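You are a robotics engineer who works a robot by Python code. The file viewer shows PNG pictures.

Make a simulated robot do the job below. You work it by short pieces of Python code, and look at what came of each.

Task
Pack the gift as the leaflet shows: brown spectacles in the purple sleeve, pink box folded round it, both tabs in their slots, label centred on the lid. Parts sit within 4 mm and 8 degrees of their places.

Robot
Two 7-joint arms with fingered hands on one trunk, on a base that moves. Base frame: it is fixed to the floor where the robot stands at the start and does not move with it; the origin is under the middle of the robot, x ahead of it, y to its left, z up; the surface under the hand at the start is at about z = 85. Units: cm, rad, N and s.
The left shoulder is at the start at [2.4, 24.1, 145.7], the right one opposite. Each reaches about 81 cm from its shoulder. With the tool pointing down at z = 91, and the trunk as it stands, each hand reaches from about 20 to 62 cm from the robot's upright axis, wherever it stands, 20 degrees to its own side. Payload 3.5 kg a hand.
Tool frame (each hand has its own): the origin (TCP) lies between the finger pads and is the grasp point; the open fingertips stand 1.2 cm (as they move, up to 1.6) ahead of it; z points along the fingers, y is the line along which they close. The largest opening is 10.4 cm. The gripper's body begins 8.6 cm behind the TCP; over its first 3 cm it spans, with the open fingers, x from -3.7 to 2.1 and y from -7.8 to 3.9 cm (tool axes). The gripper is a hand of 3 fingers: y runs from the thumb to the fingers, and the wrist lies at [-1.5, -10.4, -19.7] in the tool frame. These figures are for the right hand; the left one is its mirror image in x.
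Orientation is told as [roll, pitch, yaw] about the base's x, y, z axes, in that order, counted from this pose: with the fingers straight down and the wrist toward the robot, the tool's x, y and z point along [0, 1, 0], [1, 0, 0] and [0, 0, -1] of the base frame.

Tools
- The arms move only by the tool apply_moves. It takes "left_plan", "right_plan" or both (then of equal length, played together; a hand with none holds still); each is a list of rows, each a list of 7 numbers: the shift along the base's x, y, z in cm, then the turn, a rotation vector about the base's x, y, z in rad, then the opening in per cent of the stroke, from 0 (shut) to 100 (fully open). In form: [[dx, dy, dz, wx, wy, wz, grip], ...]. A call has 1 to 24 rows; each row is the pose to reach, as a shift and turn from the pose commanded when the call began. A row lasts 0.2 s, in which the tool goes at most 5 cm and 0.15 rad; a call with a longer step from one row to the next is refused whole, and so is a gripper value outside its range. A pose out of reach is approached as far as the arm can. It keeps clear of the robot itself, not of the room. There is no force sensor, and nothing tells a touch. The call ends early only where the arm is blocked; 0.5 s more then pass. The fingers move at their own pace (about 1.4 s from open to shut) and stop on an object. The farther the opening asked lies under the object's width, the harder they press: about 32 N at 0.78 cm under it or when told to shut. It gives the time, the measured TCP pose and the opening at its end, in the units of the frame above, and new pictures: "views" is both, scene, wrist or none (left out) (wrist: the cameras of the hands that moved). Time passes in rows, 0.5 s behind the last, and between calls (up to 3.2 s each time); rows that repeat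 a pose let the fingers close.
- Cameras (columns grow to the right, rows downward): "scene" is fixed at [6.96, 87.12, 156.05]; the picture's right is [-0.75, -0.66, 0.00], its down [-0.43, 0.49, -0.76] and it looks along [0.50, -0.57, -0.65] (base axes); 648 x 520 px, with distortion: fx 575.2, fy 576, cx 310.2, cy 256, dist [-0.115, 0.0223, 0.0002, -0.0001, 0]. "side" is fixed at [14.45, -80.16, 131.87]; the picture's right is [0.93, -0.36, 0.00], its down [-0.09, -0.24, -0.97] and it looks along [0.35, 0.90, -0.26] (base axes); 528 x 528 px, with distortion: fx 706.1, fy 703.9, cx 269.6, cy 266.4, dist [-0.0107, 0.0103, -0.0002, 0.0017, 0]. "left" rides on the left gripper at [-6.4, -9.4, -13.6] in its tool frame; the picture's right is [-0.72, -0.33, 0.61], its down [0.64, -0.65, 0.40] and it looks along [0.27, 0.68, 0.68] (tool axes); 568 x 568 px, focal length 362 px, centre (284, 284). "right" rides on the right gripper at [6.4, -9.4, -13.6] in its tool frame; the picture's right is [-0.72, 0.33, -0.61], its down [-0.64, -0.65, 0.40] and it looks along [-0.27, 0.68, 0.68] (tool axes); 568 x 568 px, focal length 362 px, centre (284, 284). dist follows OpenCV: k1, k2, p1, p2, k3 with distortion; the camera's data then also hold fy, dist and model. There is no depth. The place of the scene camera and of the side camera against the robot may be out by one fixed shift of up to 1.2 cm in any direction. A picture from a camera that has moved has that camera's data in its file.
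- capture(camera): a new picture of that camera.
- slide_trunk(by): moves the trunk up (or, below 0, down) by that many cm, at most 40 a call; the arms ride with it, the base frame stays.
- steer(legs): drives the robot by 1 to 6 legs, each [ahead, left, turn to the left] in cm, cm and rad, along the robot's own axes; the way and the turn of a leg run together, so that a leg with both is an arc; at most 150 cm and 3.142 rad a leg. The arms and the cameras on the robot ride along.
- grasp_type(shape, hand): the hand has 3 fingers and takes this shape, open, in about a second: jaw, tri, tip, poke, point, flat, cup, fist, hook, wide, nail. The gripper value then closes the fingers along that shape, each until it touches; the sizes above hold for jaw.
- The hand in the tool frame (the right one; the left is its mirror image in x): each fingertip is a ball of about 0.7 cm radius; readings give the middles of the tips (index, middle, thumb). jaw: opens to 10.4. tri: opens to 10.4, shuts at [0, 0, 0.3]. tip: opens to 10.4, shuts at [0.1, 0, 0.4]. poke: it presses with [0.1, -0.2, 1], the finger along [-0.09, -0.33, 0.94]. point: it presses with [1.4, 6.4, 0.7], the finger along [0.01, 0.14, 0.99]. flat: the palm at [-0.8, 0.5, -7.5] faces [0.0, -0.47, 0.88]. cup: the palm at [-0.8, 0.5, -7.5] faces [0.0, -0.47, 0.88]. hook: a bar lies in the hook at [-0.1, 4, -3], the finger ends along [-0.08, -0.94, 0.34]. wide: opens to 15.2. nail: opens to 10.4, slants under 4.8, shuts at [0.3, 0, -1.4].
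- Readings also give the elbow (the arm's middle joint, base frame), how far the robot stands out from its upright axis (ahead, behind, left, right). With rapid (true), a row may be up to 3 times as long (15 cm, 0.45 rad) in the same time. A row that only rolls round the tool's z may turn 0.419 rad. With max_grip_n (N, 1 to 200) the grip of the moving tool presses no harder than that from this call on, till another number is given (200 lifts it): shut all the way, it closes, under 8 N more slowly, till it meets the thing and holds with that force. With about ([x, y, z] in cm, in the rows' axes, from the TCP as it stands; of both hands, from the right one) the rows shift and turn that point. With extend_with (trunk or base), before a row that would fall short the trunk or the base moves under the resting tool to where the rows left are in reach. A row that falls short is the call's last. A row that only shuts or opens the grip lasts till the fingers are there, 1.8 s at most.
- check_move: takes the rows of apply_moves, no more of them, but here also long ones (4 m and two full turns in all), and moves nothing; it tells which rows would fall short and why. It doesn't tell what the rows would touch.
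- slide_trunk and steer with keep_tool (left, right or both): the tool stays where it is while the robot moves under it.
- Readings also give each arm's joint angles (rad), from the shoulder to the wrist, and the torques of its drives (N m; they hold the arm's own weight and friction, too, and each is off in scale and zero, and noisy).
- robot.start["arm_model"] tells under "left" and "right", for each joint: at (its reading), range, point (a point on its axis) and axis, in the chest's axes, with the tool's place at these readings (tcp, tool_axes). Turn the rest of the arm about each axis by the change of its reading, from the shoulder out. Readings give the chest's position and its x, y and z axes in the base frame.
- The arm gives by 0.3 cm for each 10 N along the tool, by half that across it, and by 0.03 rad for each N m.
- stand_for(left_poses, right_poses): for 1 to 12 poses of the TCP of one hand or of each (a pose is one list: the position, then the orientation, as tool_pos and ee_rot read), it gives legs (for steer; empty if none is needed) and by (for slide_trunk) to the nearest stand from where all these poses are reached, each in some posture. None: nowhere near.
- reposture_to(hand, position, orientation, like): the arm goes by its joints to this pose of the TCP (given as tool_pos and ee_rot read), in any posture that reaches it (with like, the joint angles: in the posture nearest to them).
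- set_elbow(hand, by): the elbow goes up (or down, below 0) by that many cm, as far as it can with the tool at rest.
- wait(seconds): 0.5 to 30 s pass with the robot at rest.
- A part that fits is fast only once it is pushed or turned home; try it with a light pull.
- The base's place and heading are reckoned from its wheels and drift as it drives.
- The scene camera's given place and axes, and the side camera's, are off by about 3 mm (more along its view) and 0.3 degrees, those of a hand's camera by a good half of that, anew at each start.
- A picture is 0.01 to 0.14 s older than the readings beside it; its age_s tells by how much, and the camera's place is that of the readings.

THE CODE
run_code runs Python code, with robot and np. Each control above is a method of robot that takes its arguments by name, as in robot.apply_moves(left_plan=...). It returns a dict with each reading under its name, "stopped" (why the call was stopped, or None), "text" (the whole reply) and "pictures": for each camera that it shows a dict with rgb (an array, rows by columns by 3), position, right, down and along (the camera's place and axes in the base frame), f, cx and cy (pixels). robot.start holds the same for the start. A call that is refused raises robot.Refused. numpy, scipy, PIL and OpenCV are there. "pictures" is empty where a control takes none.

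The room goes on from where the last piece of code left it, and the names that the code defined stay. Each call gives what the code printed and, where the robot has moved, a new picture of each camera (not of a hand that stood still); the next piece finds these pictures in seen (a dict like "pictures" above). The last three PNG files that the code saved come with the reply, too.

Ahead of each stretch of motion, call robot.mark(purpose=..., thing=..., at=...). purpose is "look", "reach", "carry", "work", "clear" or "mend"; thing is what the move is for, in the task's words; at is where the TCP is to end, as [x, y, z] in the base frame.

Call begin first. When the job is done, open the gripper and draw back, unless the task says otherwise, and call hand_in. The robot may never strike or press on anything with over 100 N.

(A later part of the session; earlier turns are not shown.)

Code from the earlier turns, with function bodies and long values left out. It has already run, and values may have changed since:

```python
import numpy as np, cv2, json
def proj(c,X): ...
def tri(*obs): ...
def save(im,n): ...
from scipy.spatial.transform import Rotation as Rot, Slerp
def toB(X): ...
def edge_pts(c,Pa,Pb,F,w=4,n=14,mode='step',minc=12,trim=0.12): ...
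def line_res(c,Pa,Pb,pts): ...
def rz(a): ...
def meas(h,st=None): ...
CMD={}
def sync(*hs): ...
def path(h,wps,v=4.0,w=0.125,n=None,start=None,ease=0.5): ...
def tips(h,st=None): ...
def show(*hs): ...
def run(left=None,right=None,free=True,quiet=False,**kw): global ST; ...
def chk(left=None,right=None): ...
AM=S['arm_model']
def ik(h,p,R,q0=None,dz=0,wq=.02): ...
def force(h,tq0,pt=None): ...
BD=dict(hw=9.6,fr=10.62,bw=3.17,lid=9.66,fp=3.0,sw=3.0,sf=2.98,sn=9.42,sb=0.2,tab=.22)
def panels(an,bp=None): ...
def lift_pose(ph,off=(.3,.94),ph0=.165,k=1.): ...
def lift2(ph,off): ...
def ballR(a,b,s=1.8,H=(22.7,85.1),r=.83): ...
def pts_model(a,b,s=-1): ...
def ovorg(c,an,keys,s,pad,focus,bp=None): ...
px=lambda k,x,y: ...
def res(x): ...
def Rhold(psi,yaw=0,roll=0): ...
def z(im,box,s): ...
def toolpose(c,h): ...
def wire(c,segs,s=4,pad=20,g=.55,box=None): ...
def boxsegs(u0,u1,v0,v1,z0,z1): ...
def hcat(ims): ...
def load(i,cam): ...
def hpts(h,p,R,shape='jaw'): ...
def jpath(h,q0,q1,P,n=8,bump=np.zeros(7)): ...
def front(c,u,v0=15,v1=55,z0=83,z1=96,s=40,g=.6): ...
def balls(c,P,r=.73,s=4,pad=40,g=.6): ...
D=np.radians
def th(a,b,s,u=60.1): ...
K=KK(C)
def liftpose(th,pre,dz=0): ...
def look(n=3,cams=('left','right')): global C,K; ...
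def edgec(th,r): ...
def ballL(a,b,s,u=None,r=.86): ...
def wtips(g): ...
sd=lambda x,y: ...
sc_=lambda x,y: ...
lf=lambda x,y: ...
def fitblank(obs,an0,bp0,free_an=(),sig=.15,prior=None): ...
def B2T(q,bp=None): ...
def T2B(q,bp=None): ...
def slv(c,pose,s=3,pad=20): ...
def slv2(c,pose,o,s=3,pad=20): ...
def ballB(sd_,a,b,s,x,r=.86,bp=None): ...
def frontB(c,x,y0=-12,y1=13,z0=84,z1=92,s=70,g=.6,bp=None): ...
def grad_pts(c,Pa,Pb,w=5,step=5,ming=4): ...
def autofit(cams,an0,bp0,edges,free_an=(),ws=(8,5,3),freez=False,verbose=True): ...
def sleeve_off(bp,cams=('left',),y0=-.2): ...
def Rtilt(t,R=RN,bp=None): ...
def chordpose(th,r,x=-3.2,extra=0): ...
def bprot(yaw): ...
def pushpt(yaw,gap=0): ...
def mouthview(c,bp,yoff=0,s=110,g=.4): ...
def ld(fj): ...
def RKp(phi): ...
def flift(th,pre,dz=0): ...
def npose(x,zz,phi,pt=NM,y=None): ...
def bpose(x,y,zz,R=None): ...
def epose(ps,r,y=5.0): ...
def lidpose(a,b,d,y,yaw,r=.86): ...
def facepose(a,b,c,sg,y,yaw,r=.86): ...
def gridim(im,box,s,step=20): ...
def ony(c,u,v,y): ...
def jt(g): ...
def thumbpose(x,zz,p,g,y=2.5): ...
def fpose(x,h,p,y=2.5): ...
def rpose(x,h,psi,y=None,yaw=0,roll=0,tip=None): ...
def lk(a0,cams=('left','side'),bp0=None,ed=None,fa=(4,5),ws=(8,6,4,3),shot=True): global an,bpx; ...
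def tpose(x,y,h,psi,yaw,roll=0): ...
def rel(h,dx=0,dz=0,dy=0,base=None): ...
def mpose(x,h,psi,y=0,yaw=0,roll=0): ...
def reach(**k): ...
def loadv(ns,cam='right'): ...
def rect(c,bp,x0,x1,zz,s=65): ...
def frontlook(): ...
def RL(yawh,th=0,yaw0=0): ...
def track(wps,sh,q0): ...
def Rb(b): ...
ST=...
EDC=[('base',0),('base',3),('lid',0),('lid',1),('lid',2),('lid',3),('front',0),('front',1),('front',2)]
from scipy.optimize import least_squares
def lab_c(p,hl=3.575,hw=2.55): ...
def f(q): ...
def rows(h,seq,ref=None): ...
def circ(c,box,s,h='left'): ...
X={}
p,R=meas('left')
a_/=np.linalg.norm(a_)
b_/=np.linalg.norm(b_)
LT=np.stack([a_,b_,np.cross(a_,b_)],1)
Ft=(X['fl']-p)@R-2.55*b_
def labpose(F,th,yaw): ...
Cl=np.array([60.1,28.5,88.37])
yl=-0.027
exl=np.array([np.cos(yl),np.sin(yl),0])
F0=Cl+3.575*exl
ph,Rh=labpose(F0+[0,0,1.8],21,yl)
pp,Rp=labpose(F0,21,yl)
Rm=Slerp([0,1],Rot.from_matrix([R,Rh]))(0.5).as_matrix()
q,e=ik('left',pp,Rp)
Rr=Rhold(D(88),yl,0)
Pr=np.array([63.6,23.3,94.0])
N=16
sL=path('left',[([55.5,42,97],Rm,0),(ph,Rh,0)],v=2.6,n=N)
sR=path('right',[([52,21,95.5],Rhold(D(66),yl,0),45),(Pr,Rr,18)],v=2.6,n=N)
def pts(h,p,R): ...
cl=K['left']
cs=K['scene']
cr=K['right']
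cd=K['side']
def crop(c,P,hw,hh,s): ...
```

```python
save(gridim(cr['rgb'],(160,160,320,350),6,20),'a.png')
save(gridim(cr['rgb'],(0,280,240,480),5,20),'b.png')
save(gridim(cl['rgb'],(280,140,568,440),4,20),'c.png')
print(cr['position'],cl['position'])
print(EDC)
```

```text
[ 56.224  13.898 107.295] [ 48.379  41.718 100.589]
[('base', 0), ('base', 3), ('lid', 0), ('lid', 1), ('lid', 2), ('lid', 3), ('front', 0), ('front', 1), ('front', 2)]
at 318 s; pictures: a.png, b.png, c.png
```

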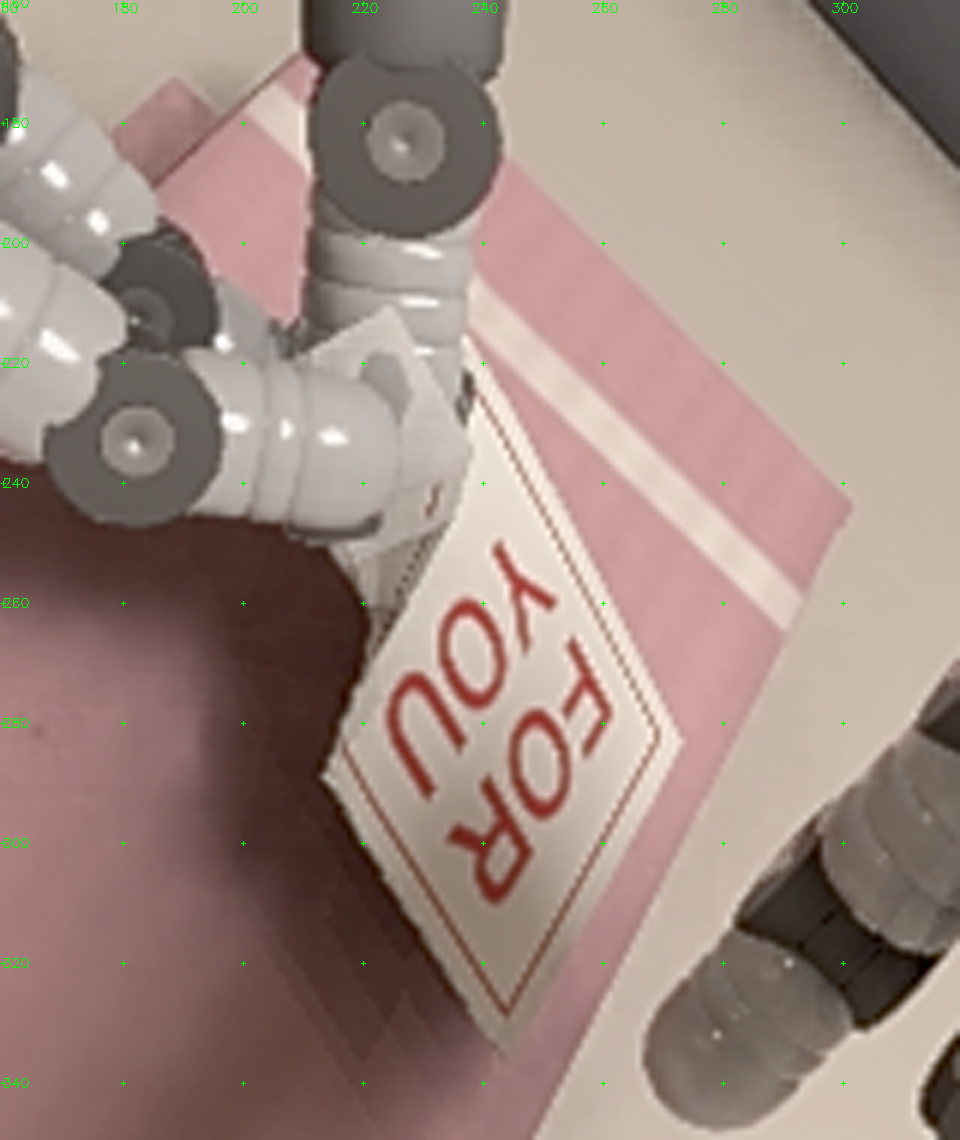

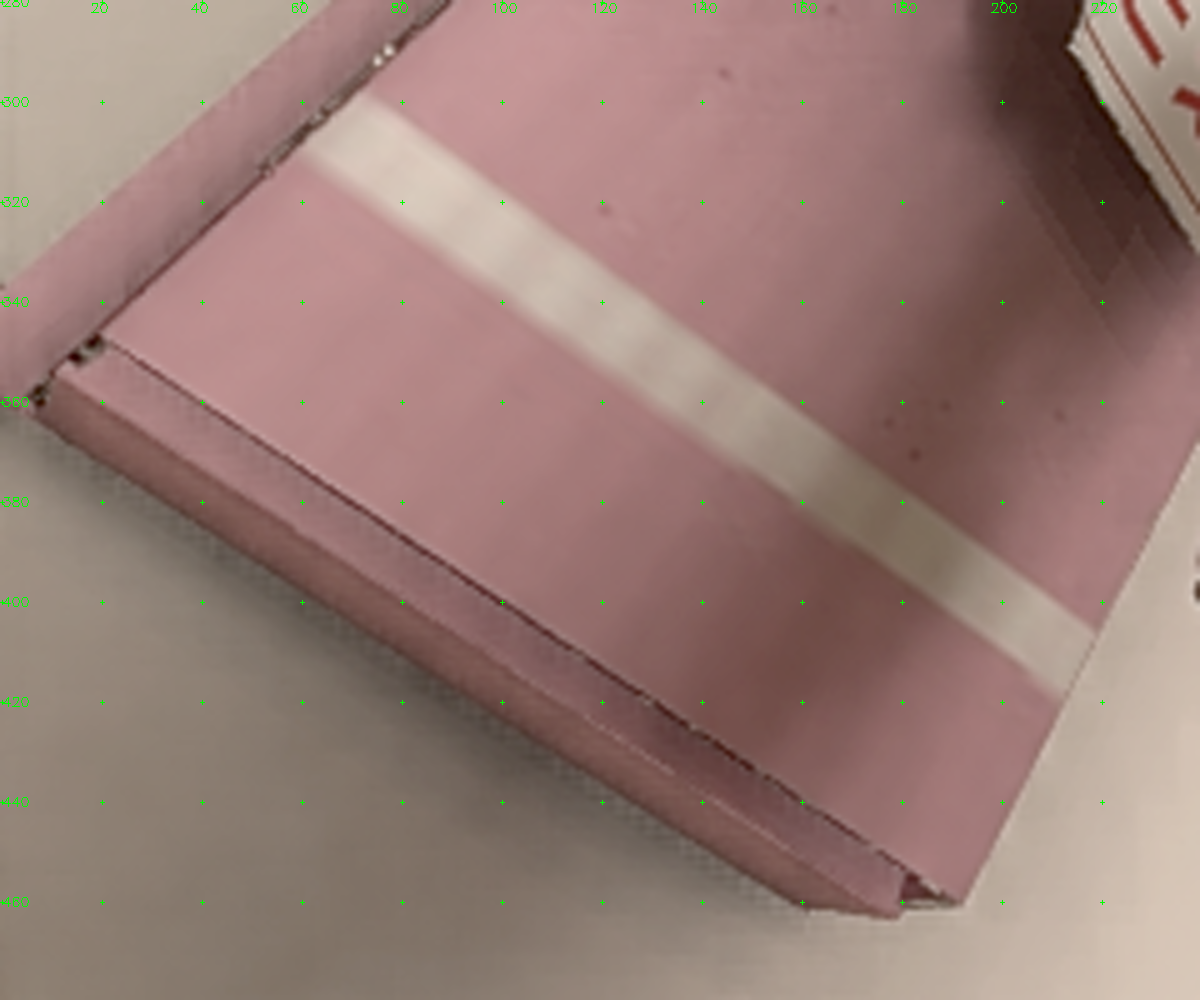

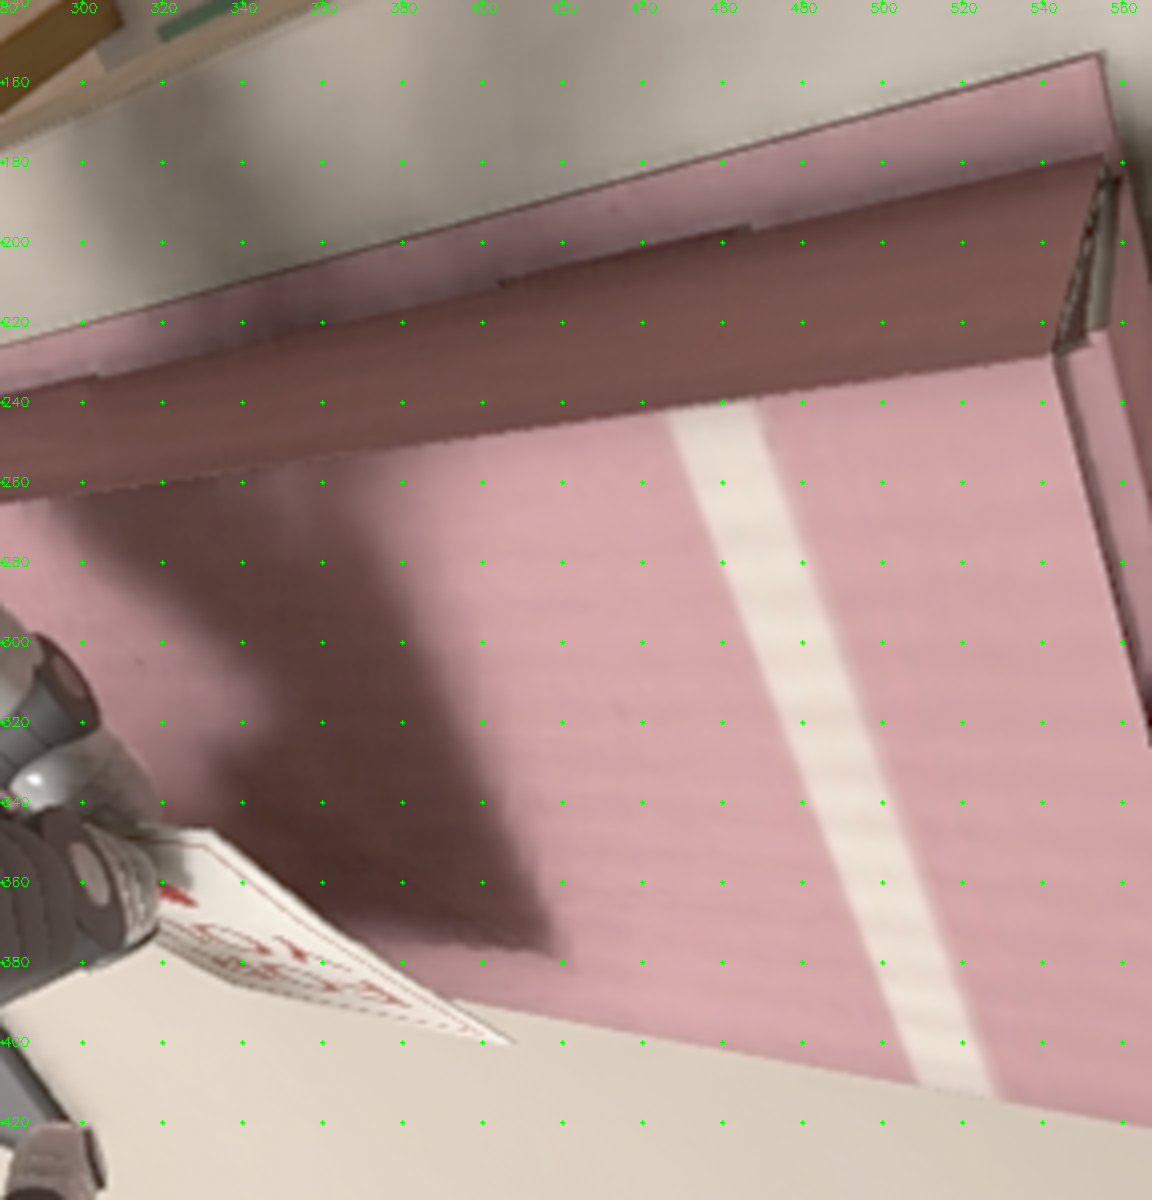

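```python
print(BD)
cams={'r':cr,'l':cl,'d':cd,'s':cs}
obs=[('r','BL',301.6,243.8),('r','BR',192,460.3),('r','FR',20.5,347),
     ('r','bRi',218.5,406),('r','bRo',211.5,419.3),('r','bLo',293.8,258.7),('r','bLi',290.3,264.8),
     ('r','fRi',73.5,297.7),('r','fRo',60,309.5),('r','fLo',205.3,173),('r','fLi',200.5,177.5),
     ('r','fl',273.3,283),('r','fr',243.7,335.7),
     ('l','FL',543,228),('l','fLi',445.7,241.7),('l','fLo',468.5,239),('l','bLi',509.3,410.7),('l','bLo',529.5,414.7),
     ('l','fl',409,401),('l','fr',337,385),
     ('d','FL',195,309),('d','FR',239.3,340),('d','BR',287,330.8),
     ('s','BR',297.3,261.5),('s','BL',229,327),('s','fl',262,295.8),('s','fr',278.5,280)]
def lidpts(q):
    c=q[:3]; Rl=Rot.from_euler('xyz',[q[5],q[4],q[3]]).as_matrix(); hl,hw,yi,yo=q[6:10]
    P={}
    for n,sx in(('F',-1),('B',1)):
        for m,sy in(('L',1),('R',-1)):
            P[n+m]=c+Rl@[sx*hl,sy*hw,0]; P[n.lower()+m+'i']=c+Rl@[sx*hl,sy*yi,0]; P[n.lower()+m+'o']=c+Rl@[sx*hl,sy*yo,0]
    return P,Rl
def fitlid(obs,cams,labs,l0,extra=None,verbose=True):
    ck=list(cams); nl=len(labs)
    def unpack(q):
        P,Rl=lidpts(q)
        for i,k in enumerate(labs): P[k]=q[10+3*i:13+3*i]
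        return P,Rl,q[10+3*nl:].reshape(-1,6)
    def f(q):
        P,Rl,O=unpack(q); r=[]
        for c,k,u,v in obs:
            o=O[ck.index(c)]; C_=cams[c]; Xp=Rot.from_rotvec(o[3:]).apply(P[k]-C_['position'])+C_['position']+o[:3]
            r+=list((proj(C_,Xp[None])[0]-[u,v])/0.5)
        for c,o in zip(ck,O): r+=list(o[:3]/(0.2 if c in 'rl' else 0.5))+list(o[3:]/0.005)
        r+=[(q[7]-BD['hw'])/0.03,(q[2]-88.37)/0.15,q[4]/0.03,q[5]/0.01]
        if extra: r+=list(extra(P,Rl,q))
        return np.array(r)
    q0=np.r_[60.1,28.5,88.37,-.027,0,0,4.7,BD['hw'],6.6,7.4,np.ravel(l0),np.zeros(6*len(ck))]
    s=least_squares(f,q0); P,Rl,O=unpack(s.x)
    cov=np.linalg.inv(s.jac.T@s.jac)
    if verbose:
        print('lid',s.x[:10].round(3)); print('offs',O.round(3)); print('res',(s.fun[:2*len(obs)]*.5).reshape(-1,2).round(1).tolist())
        for k in labs: print(k,P[k].round(2),'in lid frame',((P[k]-s.x[:3])@Rl).round(2))
    return s.x,P,Rl,O
qx,P_,Rl,O_=fitlid(obs,cams,['fl','fr'],[[63.7,31,90.2],[63.7,26,90.2]],extra=lambda P,Rl,q:[(np.linalg.norm(P['fl']-P['fr'])-5.09)/.05])
```

```text
{'hw': 9.6, 'fr': 10.62, 'bw': 3.17, 'lid': 9.66, 'fp': 3.0, 'sw': 3.0, 'sf': 2.98, 'sn': 9.42, 'sb': 0.2, 'tab': 0.22}
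lid [59.665 28.681 88.376 -0.024  0.003 -0.002  4.803  9.621  6.502  7.338]
offs [[ 0.117 -0.055  0.043 -0.001  0.001 -0.001]
 [-0.116  0.041 -0.019  0.002 -0.003 -0.002]
 [ 0.076  0.039 -0.13  -0.001  0.001 -0.   ]
 [-0.077  0.052  0.046 -0.001  0.001  0.001]]
res [[-0.1, -0.7], [-0.5, -0.4], [0.2, -0.3], [0.3, 0.0], [0.6, 0.1], [-0.3, 0.2], [0.0, 0.3], [-0.7, 0.1], [0.0, 0.2], [0.5, -0.1], [-0.1, 0.4], [0.1, -0.3], [0.1, 0.4], [0.1, 0.1], [-0.1, 0.3], [-0.1, -0.2], [-0.1, 0.0], [0.1, -0.2], [0.1, 0.0], [-0.1, 0.0], [-0.1, 0.1], [-0.2, -0.0], [0.3, -0.0], [-0.4, -0.0], [-0.1, -0.6], [-0.5, 0.7], [1.0, -0.1]]
fl [63.38 30.91 89.78] in lid frame [3.65 2.32 1.42]
fr [63.2  25.92 89.72] in lid frame [ 3.6  -2.68  1.36]
at 318 s; pictures: none, as the robot has not moved
```

```python
CLid=qx[:3].copy(); ylid=qx[3]; Rlid=rz(ylid); OR=O_[0,:3].copy()
sync()
pL,RL_=CMD['left']
dL=Rlid@np.array([3.575+0.08-3.625,0.18,-1.39])
Rp2=rz(0.008)@RL_
Fw=(P_['fl']+P_['fr'])/2+O_[1,:3]
pL2=Fw+dL+rz(0.008)@(pL-Fw)
Rr2=Rhold(D(88),ylid,0.043)
tm=np.array(ST['right_fingertips'])[[0,2]].mean(0)
def rpose(x,y,h,R=None):
    R=Rr2 if R is None else R
    return CLid+OR+Rlid@np.array([x,y,h])-R@tm
print(pL,pL2,rpose(3.12,0,1.5))
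N=7
sL=path('left',[(pL2,Rp2,0)],v=.4,n=5)
sR=path('right',[(rpose(3.35,-1.3,3.7),Rr2,18),(rpose(3.12,0,1.6),Rr2,18)],v=1.3,n=N)
print(len(sL),len(sR))
assert reach(left=sL,right=sR)
robot.mark(purpose='carry',thing='label',at=toB(pL2).tolist())
run(left=sL,right=sR)
look(8,['left','scene','right','side'])
cl=K['left']; cs=K['scene']; cr=K['right']; cd=K['side']
save(circ(cr,(120,200,380,460),4,'right'),'a.png')
save(gridim(cl['rgb'],(280,140,568,440),4,20),'b.png')
save(crop(cd,Cl+[0,0,1],60,40,9),'c.png')
```

```text
[57.518 28.788 92.62 ] [57.55  28.922 91.23 ] [62.94  28.571 90.262]
5 7
Traceback (most recent call last):
  File "code218", line 18, in <module>
    assert reach(left=sL,right=sR)
           ~~~~~^^^^^^^^^^^^^^^^^^
  File "code179", line 5, in reach
    t=robot.check_move(**kw)['text']; ok='every row is in reach' in t
      ~~~~~~~~~~~~~~~~^^^^^^
Refused: give rows for one hand, or as many for the one as for the other
at 318 s; pictures: none, as the robot has not moved
```

```python
sL=path('left',[(pL2,Rp2,0)],v=.4,n=6); sL+=[sL[-1]]
assert reach(left=sL,right=sR)
robot.mark(purpose='carry',thing='label',at=toB(pL2).tolist())
run(left=sL,right=sR)
look(8,['left','scene','right','side'])
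cl=K['left']; cs=K['scene']; cr=K['right']; cd=K['side']
save(circ(cr,(120,200,380,460),4,'right'),'a.png')
save(gridim(cl['rgb'],(280,140,568,440),4,20),'b.png')
save(crop(cd,Cl+[0,0,1],60,40,9),'c.png')
```

```text
left tcp [57.4  28.92 91.38] rpy [ 0.928  0.616 -2.144] err [-0.15 -0.    0.15] [ 0.001 -0.001 -0.   ] w 0.0 jaw
   tips [[57.37, 28.82, 90.39], [57.71, 27.7, 91.66], [57.68, 29.13, 91.61]] tool [[-0.58, 0.65, 0.48], [1.13, 0.53, 0.31], [0.07, -0.41, 0.1]]
   q [1.133, 0.482, -1.684, 1.944, 0.459, -0.873, -0.946] tq [12.0, -0.15, 4.07, 2.3, -0.41, 0.58, -0.03] elbow [ 42.  65. 114.]
right tcp [62.97 28.39 90.44] rpy [-0.036 -0.045  1.545] err [ 0.03 -0.18  0.08] [ 0.002 -0.001 -0.002] w 1.86 tip
   tips [[62.94, 30.01, 90.1], [63.75, 27.84, 95.22], [62.93, 26.73, 90.09]] tool [[0.09, 1.6, 0.41], [-0.97, -0.31, -4.77], [0.01, -1.67, 0.27]]
   q [1.48, 0.321, -1.93, 1.232, 2.178, -0.614, -1.042] tq [14.9, -0.06, 5.94, 0.2, 0.32, 0.35, 0.13] elbow [ 46.  -2. 122.]
t 319.7 chest [ 15.6  29.7 127.8] stopped None
at 320 s; pictures: scene, right, left, side, a.png, b.png, c.png
```

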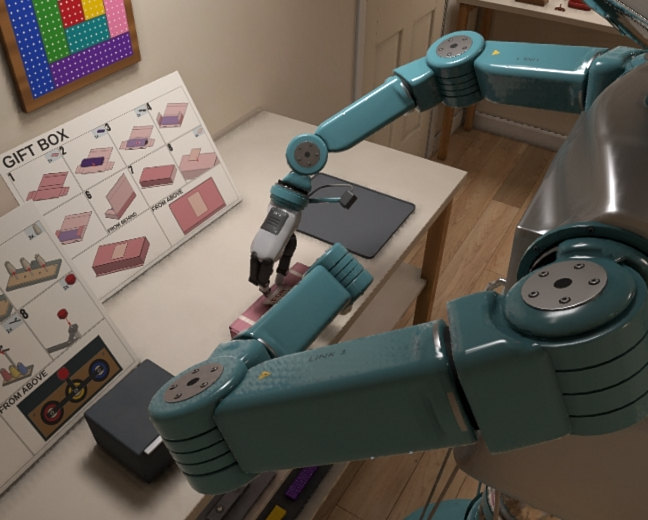

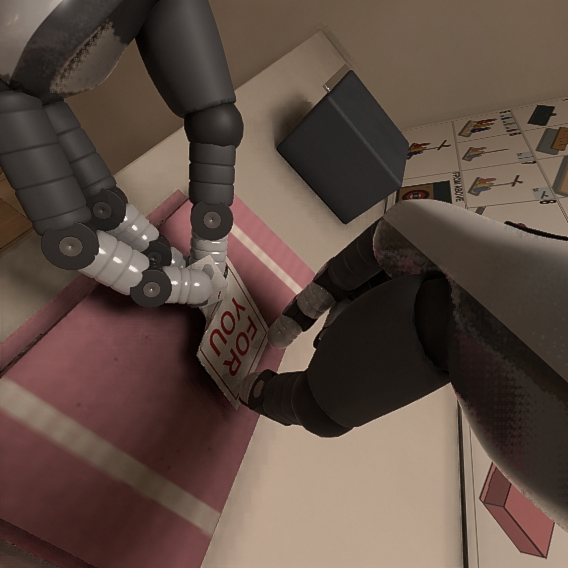

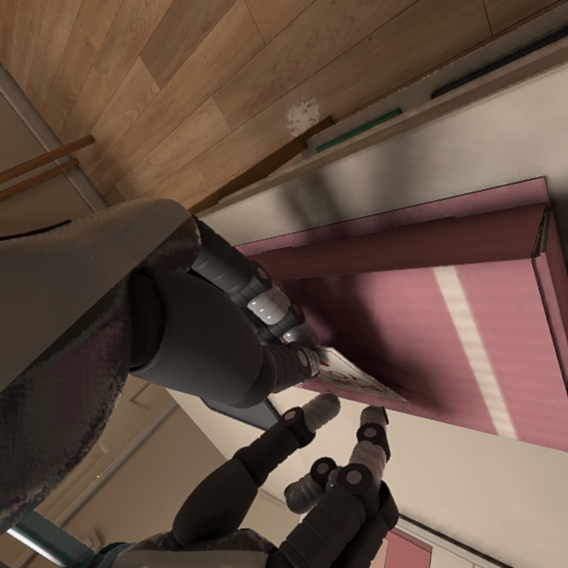

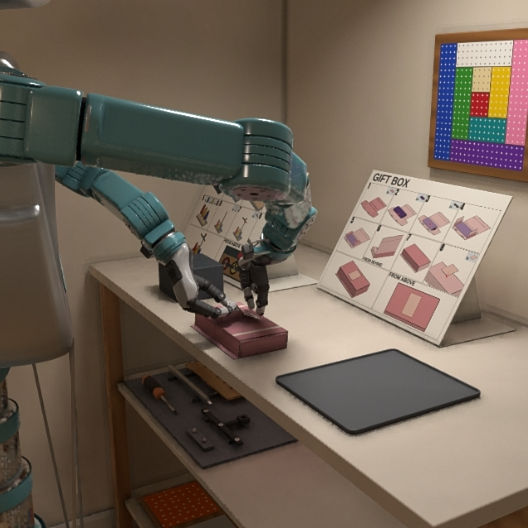

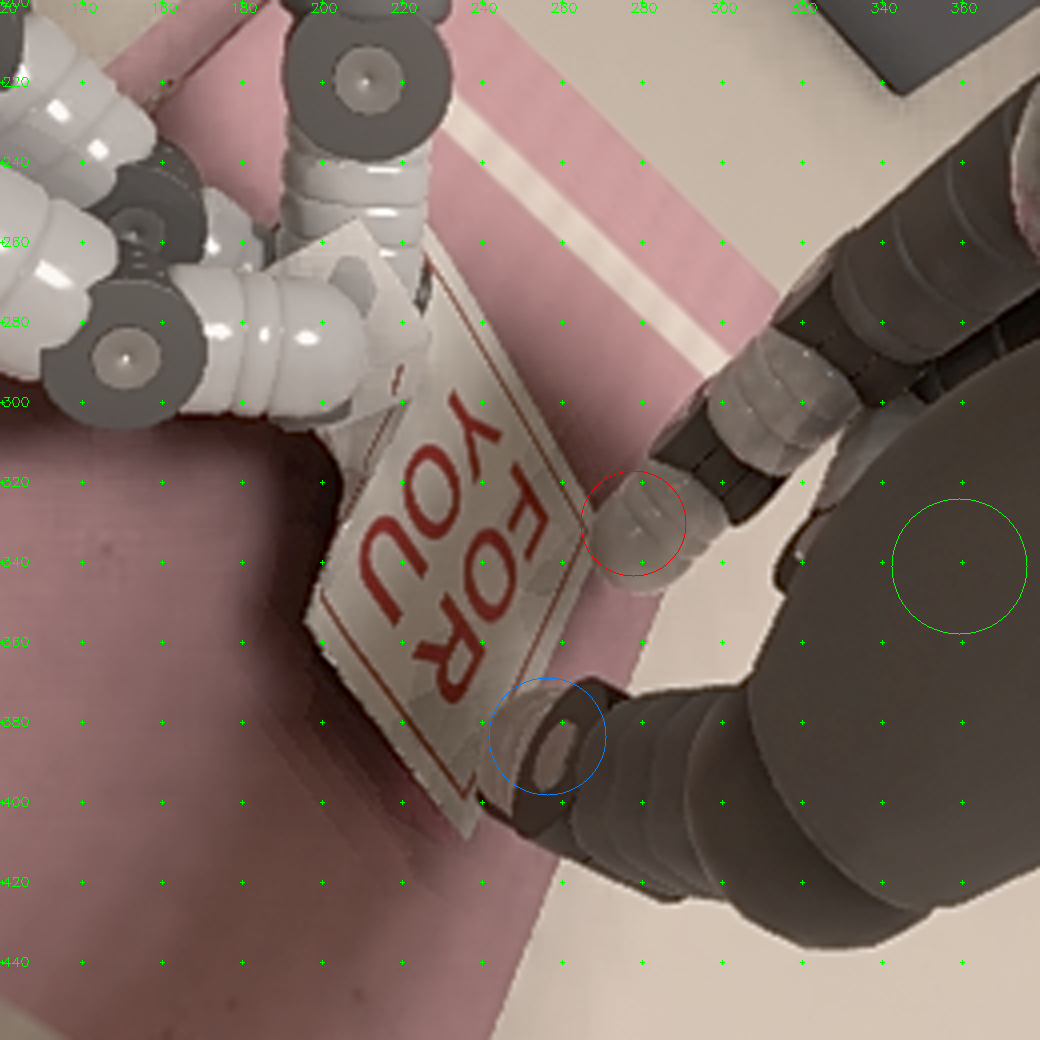

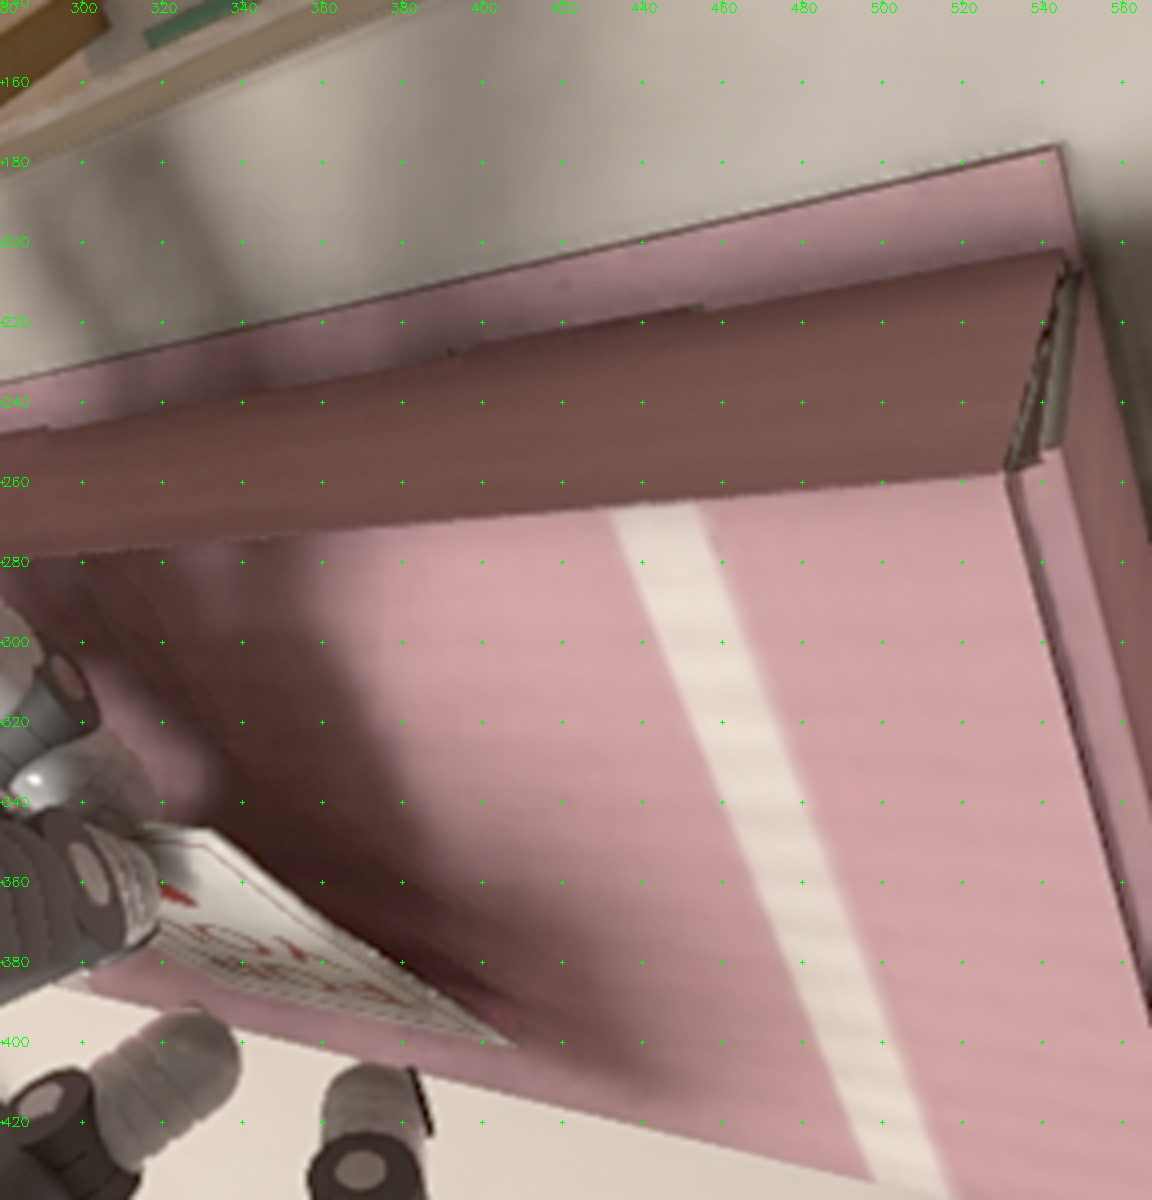

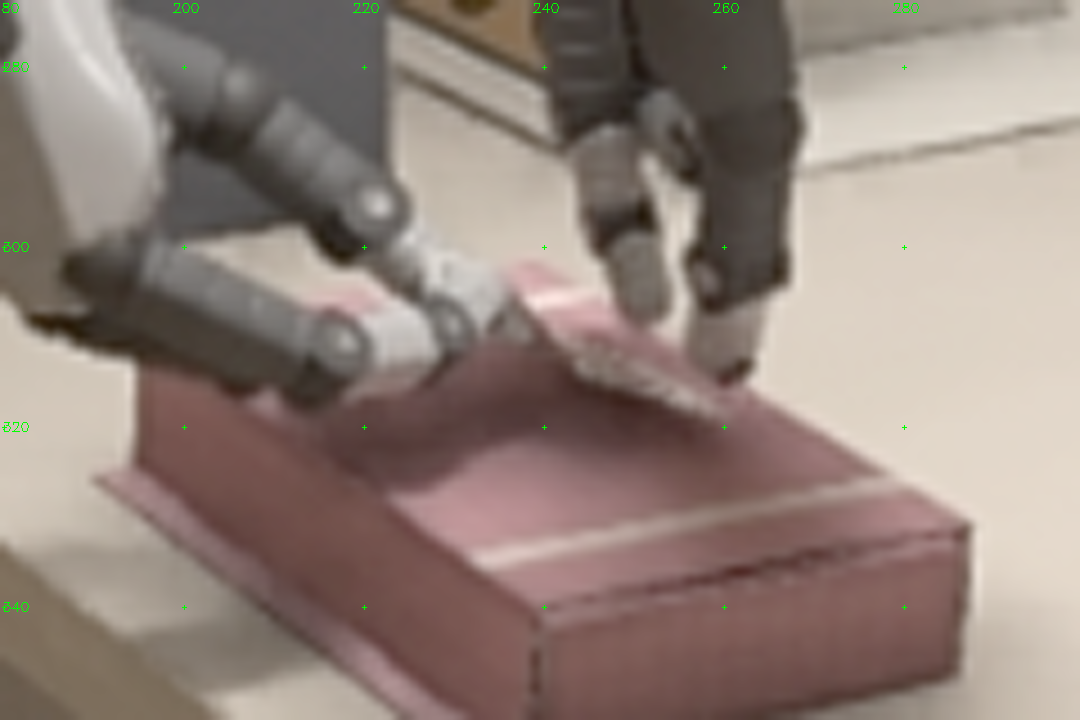

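```python
save(gridim(cr['rgb'],(0,340,260,568),4,20),'a.png')
save(gridim(cr['rgb'],(140,170,330,420),5,20),'b.png')
save(gridim(cl['rgb'],(380,230,568,460),5,20),'c.png')
```

```text
at 320 s; pictures: a.png, b.png, c.png
```

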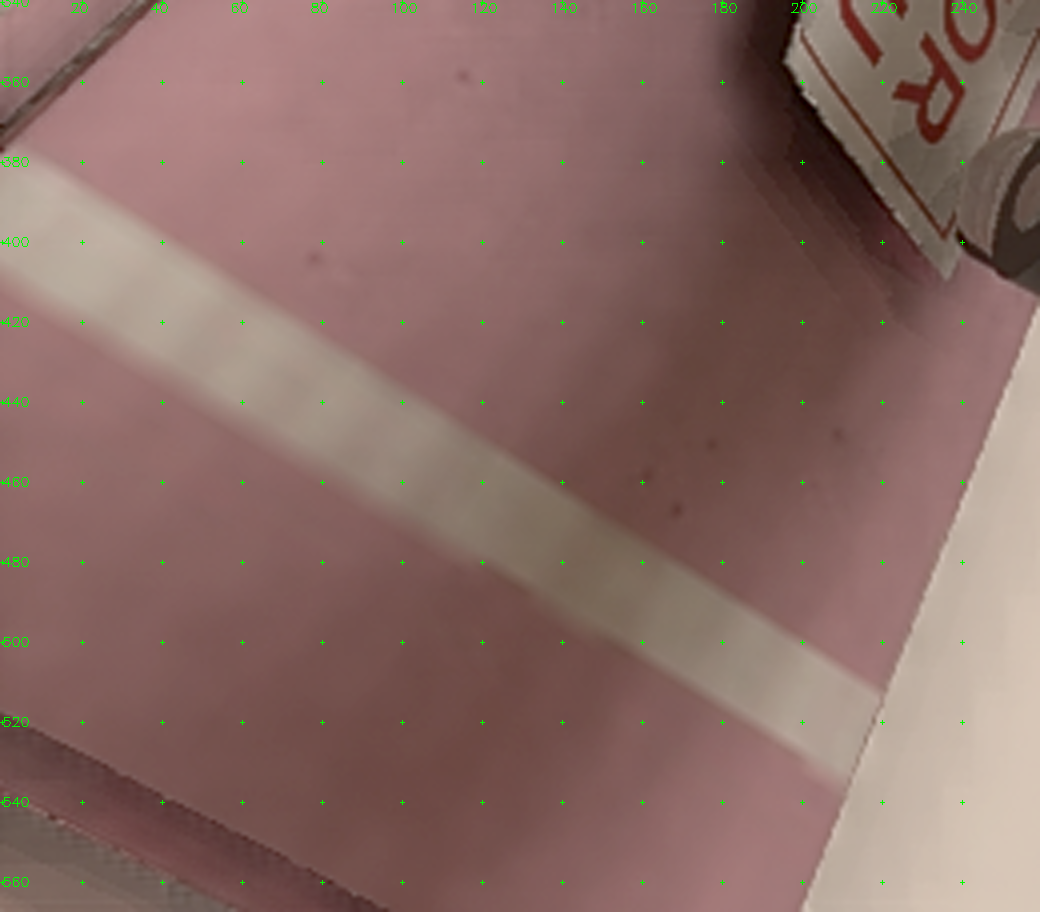

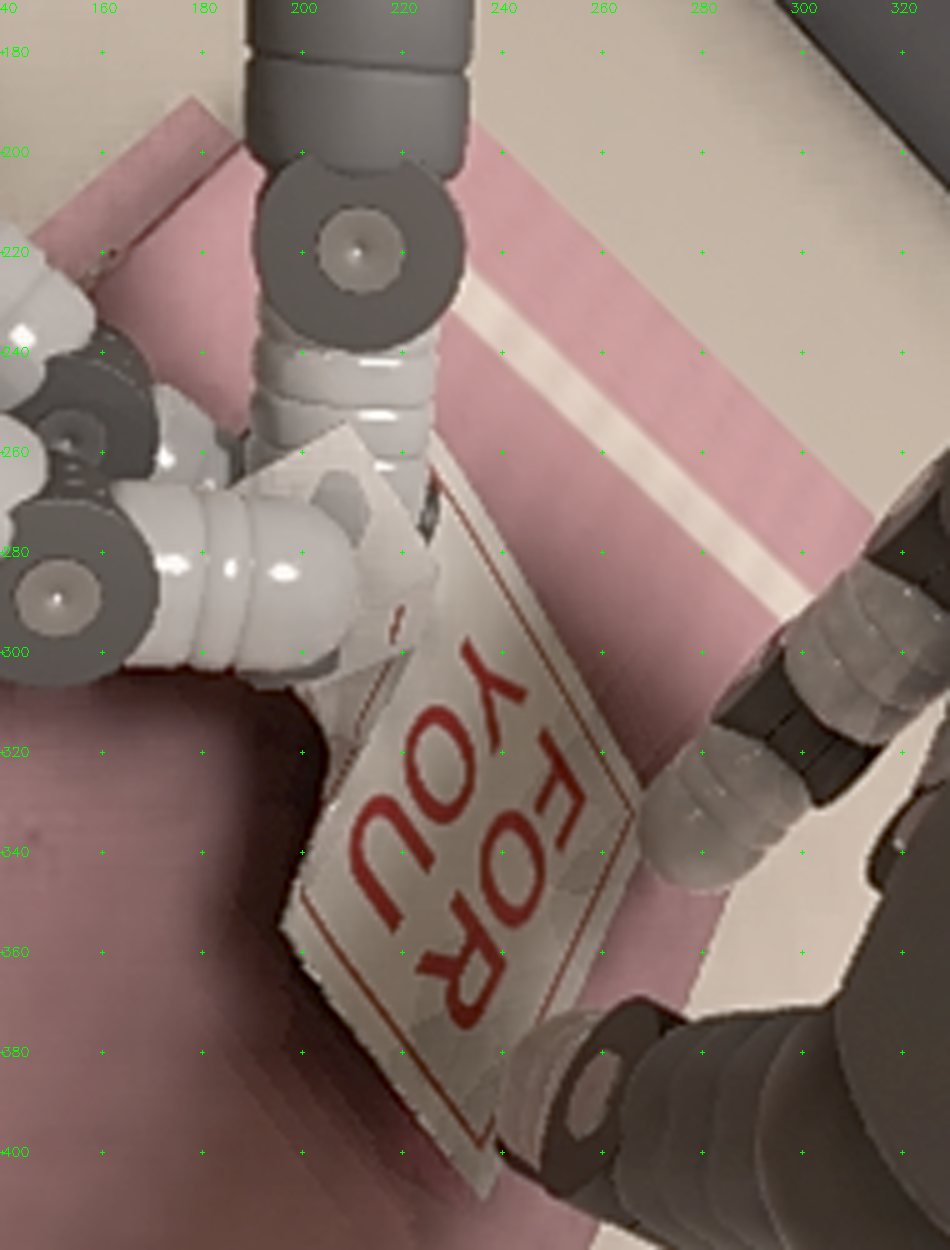

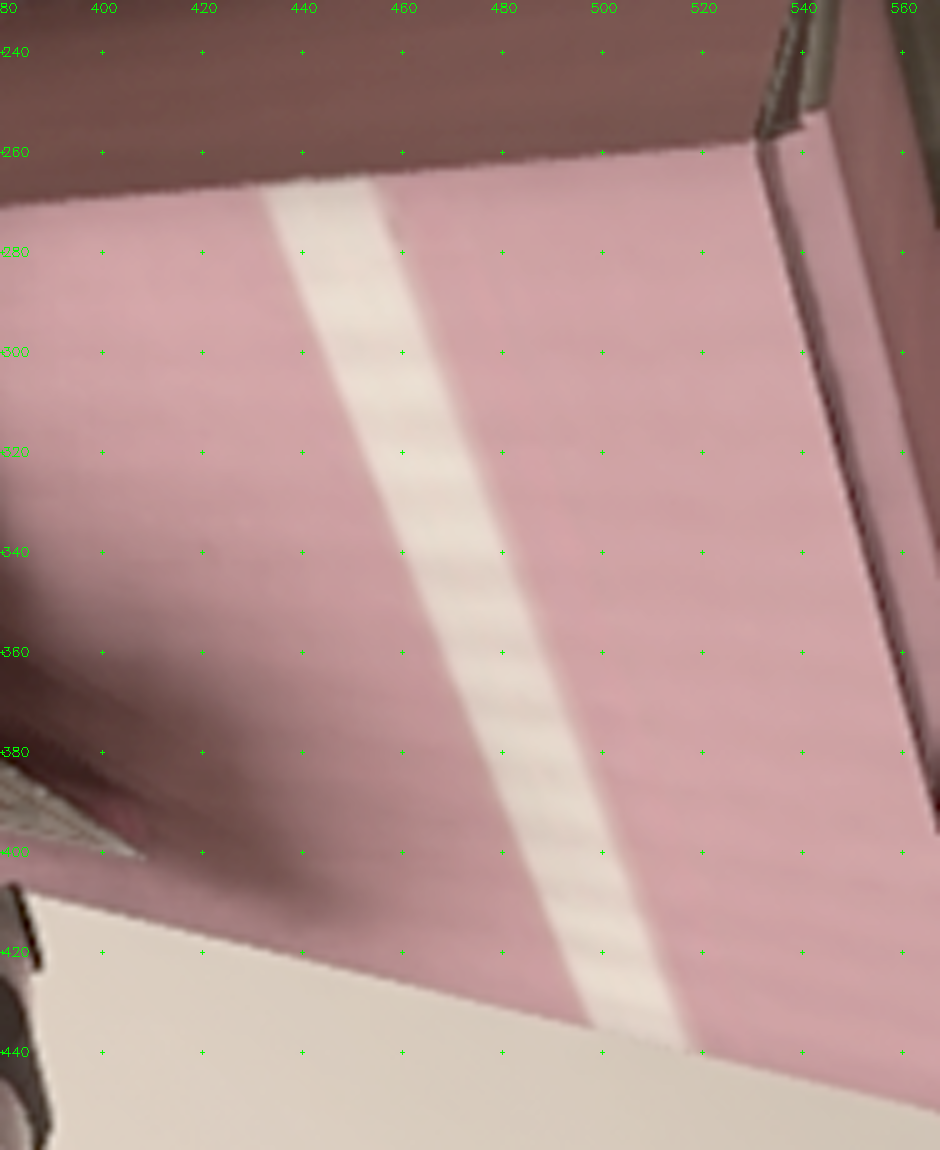

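```python
HL,HW,YI,YO=qx[6:10]
def LW(x,y,h=0): return CLid+Rlid@np.array([x,y,h])
def shifted(c,o):
    c2=dict(c); Q=Rot.from_rotvec(o[3:]).as_matrix()
    c2['position']=c['position']+o[:3]
    for k in('right','down','along'): c2[k]=Q@c[k]
    return c2
def camfit(c,segs,pts=(),sig=0.3,sr=0.006,o0=None,ws=(5,4,3),verbose=True):
    F=c['rgb'].astype(float).mean(2); o=np.zeros(6) if o0 is None else np.r_[o0,0,0,0]
    for w in ws:
        c2=shifted(c,o); E=[]
        for a,b in segs:
            A,B=LW(*a),LW(*b); e=edge_pts(c2,A,B,F,w=w,n=12,minc=8,trim=.02)
            if len(e): E.append((A,B,e))
        def f(o):
            c2=shifted(c,o)
            return np.concatenate([line_res(c2,A,B,e)/1.0 for A,B,e in E]+[(proj(c2,LW(*p)[None])[0]-uv)/.5 for p,uv in pts]+[o[:3]/sig,o[3:]/sr])
        s=least_squares(f,o,loss='soft_l1'); o=s.x
    c2=shifted(c,o)
    if verbose: print(o.round(3),[(len(e),round(float(np.median(line_res(c2,A,B,e))),2)) for A,B,e in E])
    return c2
segsR=[((HL,-8.5),(HL,-4.5)),((-4,-YI),(4.3,-YI)),((-3.5,-YO),(4.3,-YO)),((-1,YI),(3.5,YI)),((-1,YO),(3.5,YO)),((-1,HW),(3.5,HW))]
cr2=camfit(cr,segsR,pts=[((HL,-YI),(220,514)),((HL,-YO),(211,536.7)),((-HL,-YI),(2.5,377))],o0=-OR)
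segsL=[((-HL,1),(-HL,6)),((-HL,7.6),(-HL,9.4)),((-4.3,YI),(4.3,YI)),((-4.3,YO),(4.3,YO)),((HL,1.5),(HL,6)),((HL,7.6),(HL,9))]
cl2=camfit(cl,segsL,pts=[((-HL,HW),(531,258))],o0=-O_[1,:3])
def inlid(X): return (np.array(X)-CLid)@Rlid
for k,a,b in(('fl',(270.7,333),(409,401)),('fr',(236.7,409.3),(337,385))):
    t=tri((cr2,*a),(cl2,*b)); print(k,inlid(t[0]).round(2),t[1])
# left edge: nl from the left camera on the plane through the edge in the right camera
def ray(c,u,v): d=c['along']+c['right']*(u-c['cx'])/c['f']+c['down']*(v-c['cy'])/c['f']; return d/np.linalg.norm(d)
n_=np.cross(ray(cr2,226.3,256),ray(cr2,267.5,326.7)); d_=ray(cl2,332,346.5)
nl=cl2['position']+d_*((cr2['position']-cl2['position'])@n_)/(d_@n_); print('nl',inlid(nl).round(2))
print('right tips',[inlid(t-OR).round(2) for t in tips('right')])
```

```text
[-0.215 -0.031 -0.031  0.007  0.001 -0.001] [(11, 0.24), (12, -0.12), (12, -0.16), (12, -0.11), (12, 0.01), (12, 0.13)]
[ 0.022 -0.09  -0.105 -0.002  0.     0.003] [(7, -0.03), (12, 0.07), (12, -0.25), (12, 0.37), (12, -0.06), (11, 0.05)]
fl [3.55 2.5  0.03] [0.01, 0.01]
fr [ 3.54 -2.48 -0.  ] [0.01, 0.01]
nl [-3.02  2.59  2.78]
right tips [array([3.12, 1.46, 1.68]), array([ 3.99, -0.69,  6.8 ]), array([ 3.19, -1.82,  1.68])]
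at 320 s; pictures: none, as the robot has not moved
```

```python
sync()
pL,RL_=CMD['left']; tqR=np.array(ST['right_joint torques'])
pin=rpose(3.08,0.0,0.55)
sR=path('right',[(rpose(3.08,0,1.0),Rr2,18,.45),(pin,Rr2,18,.18)],n=5)
sL=path('left',[(pL+Rlid@[0.15,0,-0.12],RL_,0)],n=5)
robot.mark(purpose='work',thing='label',at=toB(pin).tolist())
run(left=sL,right=sR,free=False)
print(force('right',tqR,meas('right')[0]))
print('right tips',[inlid(t-OR).round(2) for t in tips('right')])
look(8,['left','right','side'])
cl=K['left']; cr=K['right']; cd=K['side']
save(circ(cr,(120,200,380,460),4,'right'),'a.png')
save(gridim(cl['rgb'],(280,140,568,460),3.5,20),'b.png')
save(crop(cd,Cl+[0,0,1],60,40,9),'c.png')
```

```text
left tcp [57.66 28.81 91.22] rpy [ 0.928  0.618 -2.143] err [ 0.12 -0.11 -0.04] [ 0.002 -0.001  0.001] w 0.0 jaw
   tips [[57.64, 28.71, 90.23], [57.98, 27.59, 91.5], [57.95, 29.02, 91.45]] tool [[-0.58, 0.65, 0.48], [1.13, 0.53, 0.31], [0.07, -0.41, 0.1]]
   q [1.134, 0.478, -1.684, 1.929, 0.466, -0.864, -0.951] tq [11.45, 0.02, 4.24, 2.8, -0.43, 0.73, -0.01] elbow [ 42.  65. 113.]
right tcp [62.88 28.79 89.65] rpy [-0.038 -0.042  1.546] err [-0.02  0.21  0.34] [-0.001 -0.003 -0.001] w 1.95 tip
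   tips [[62.84, 30.4, 89.3], [63.65, 28.26, 94.44], [62.84, 27.13, 89.31]] tool [[0.09, 1.6, 0.41], [-0.97, -0.31, -4.77], [0.01, -1.67, 0.27]]
   q [1.459, 0.307, -1.927, 1.211, 2.169, -0.611, -1.045] tq [12.02, 0.07, 3.37, 0.34, -0.02, 0.15, -0.03] elbow [ 46.  -1. 121.]
t 321.2 chest [ 15.5  29.6 127.8] stopped None
[ 0.3  0.6 -7. ]
right tips [array([3.02, 1.85, 0.88]), array([ 3.88, -0.28,  6.02]), array([ 3.09, -1.42,  0.89])]
at 321 s; pictures: scene, right, side, a.png, b.png, c.png
```

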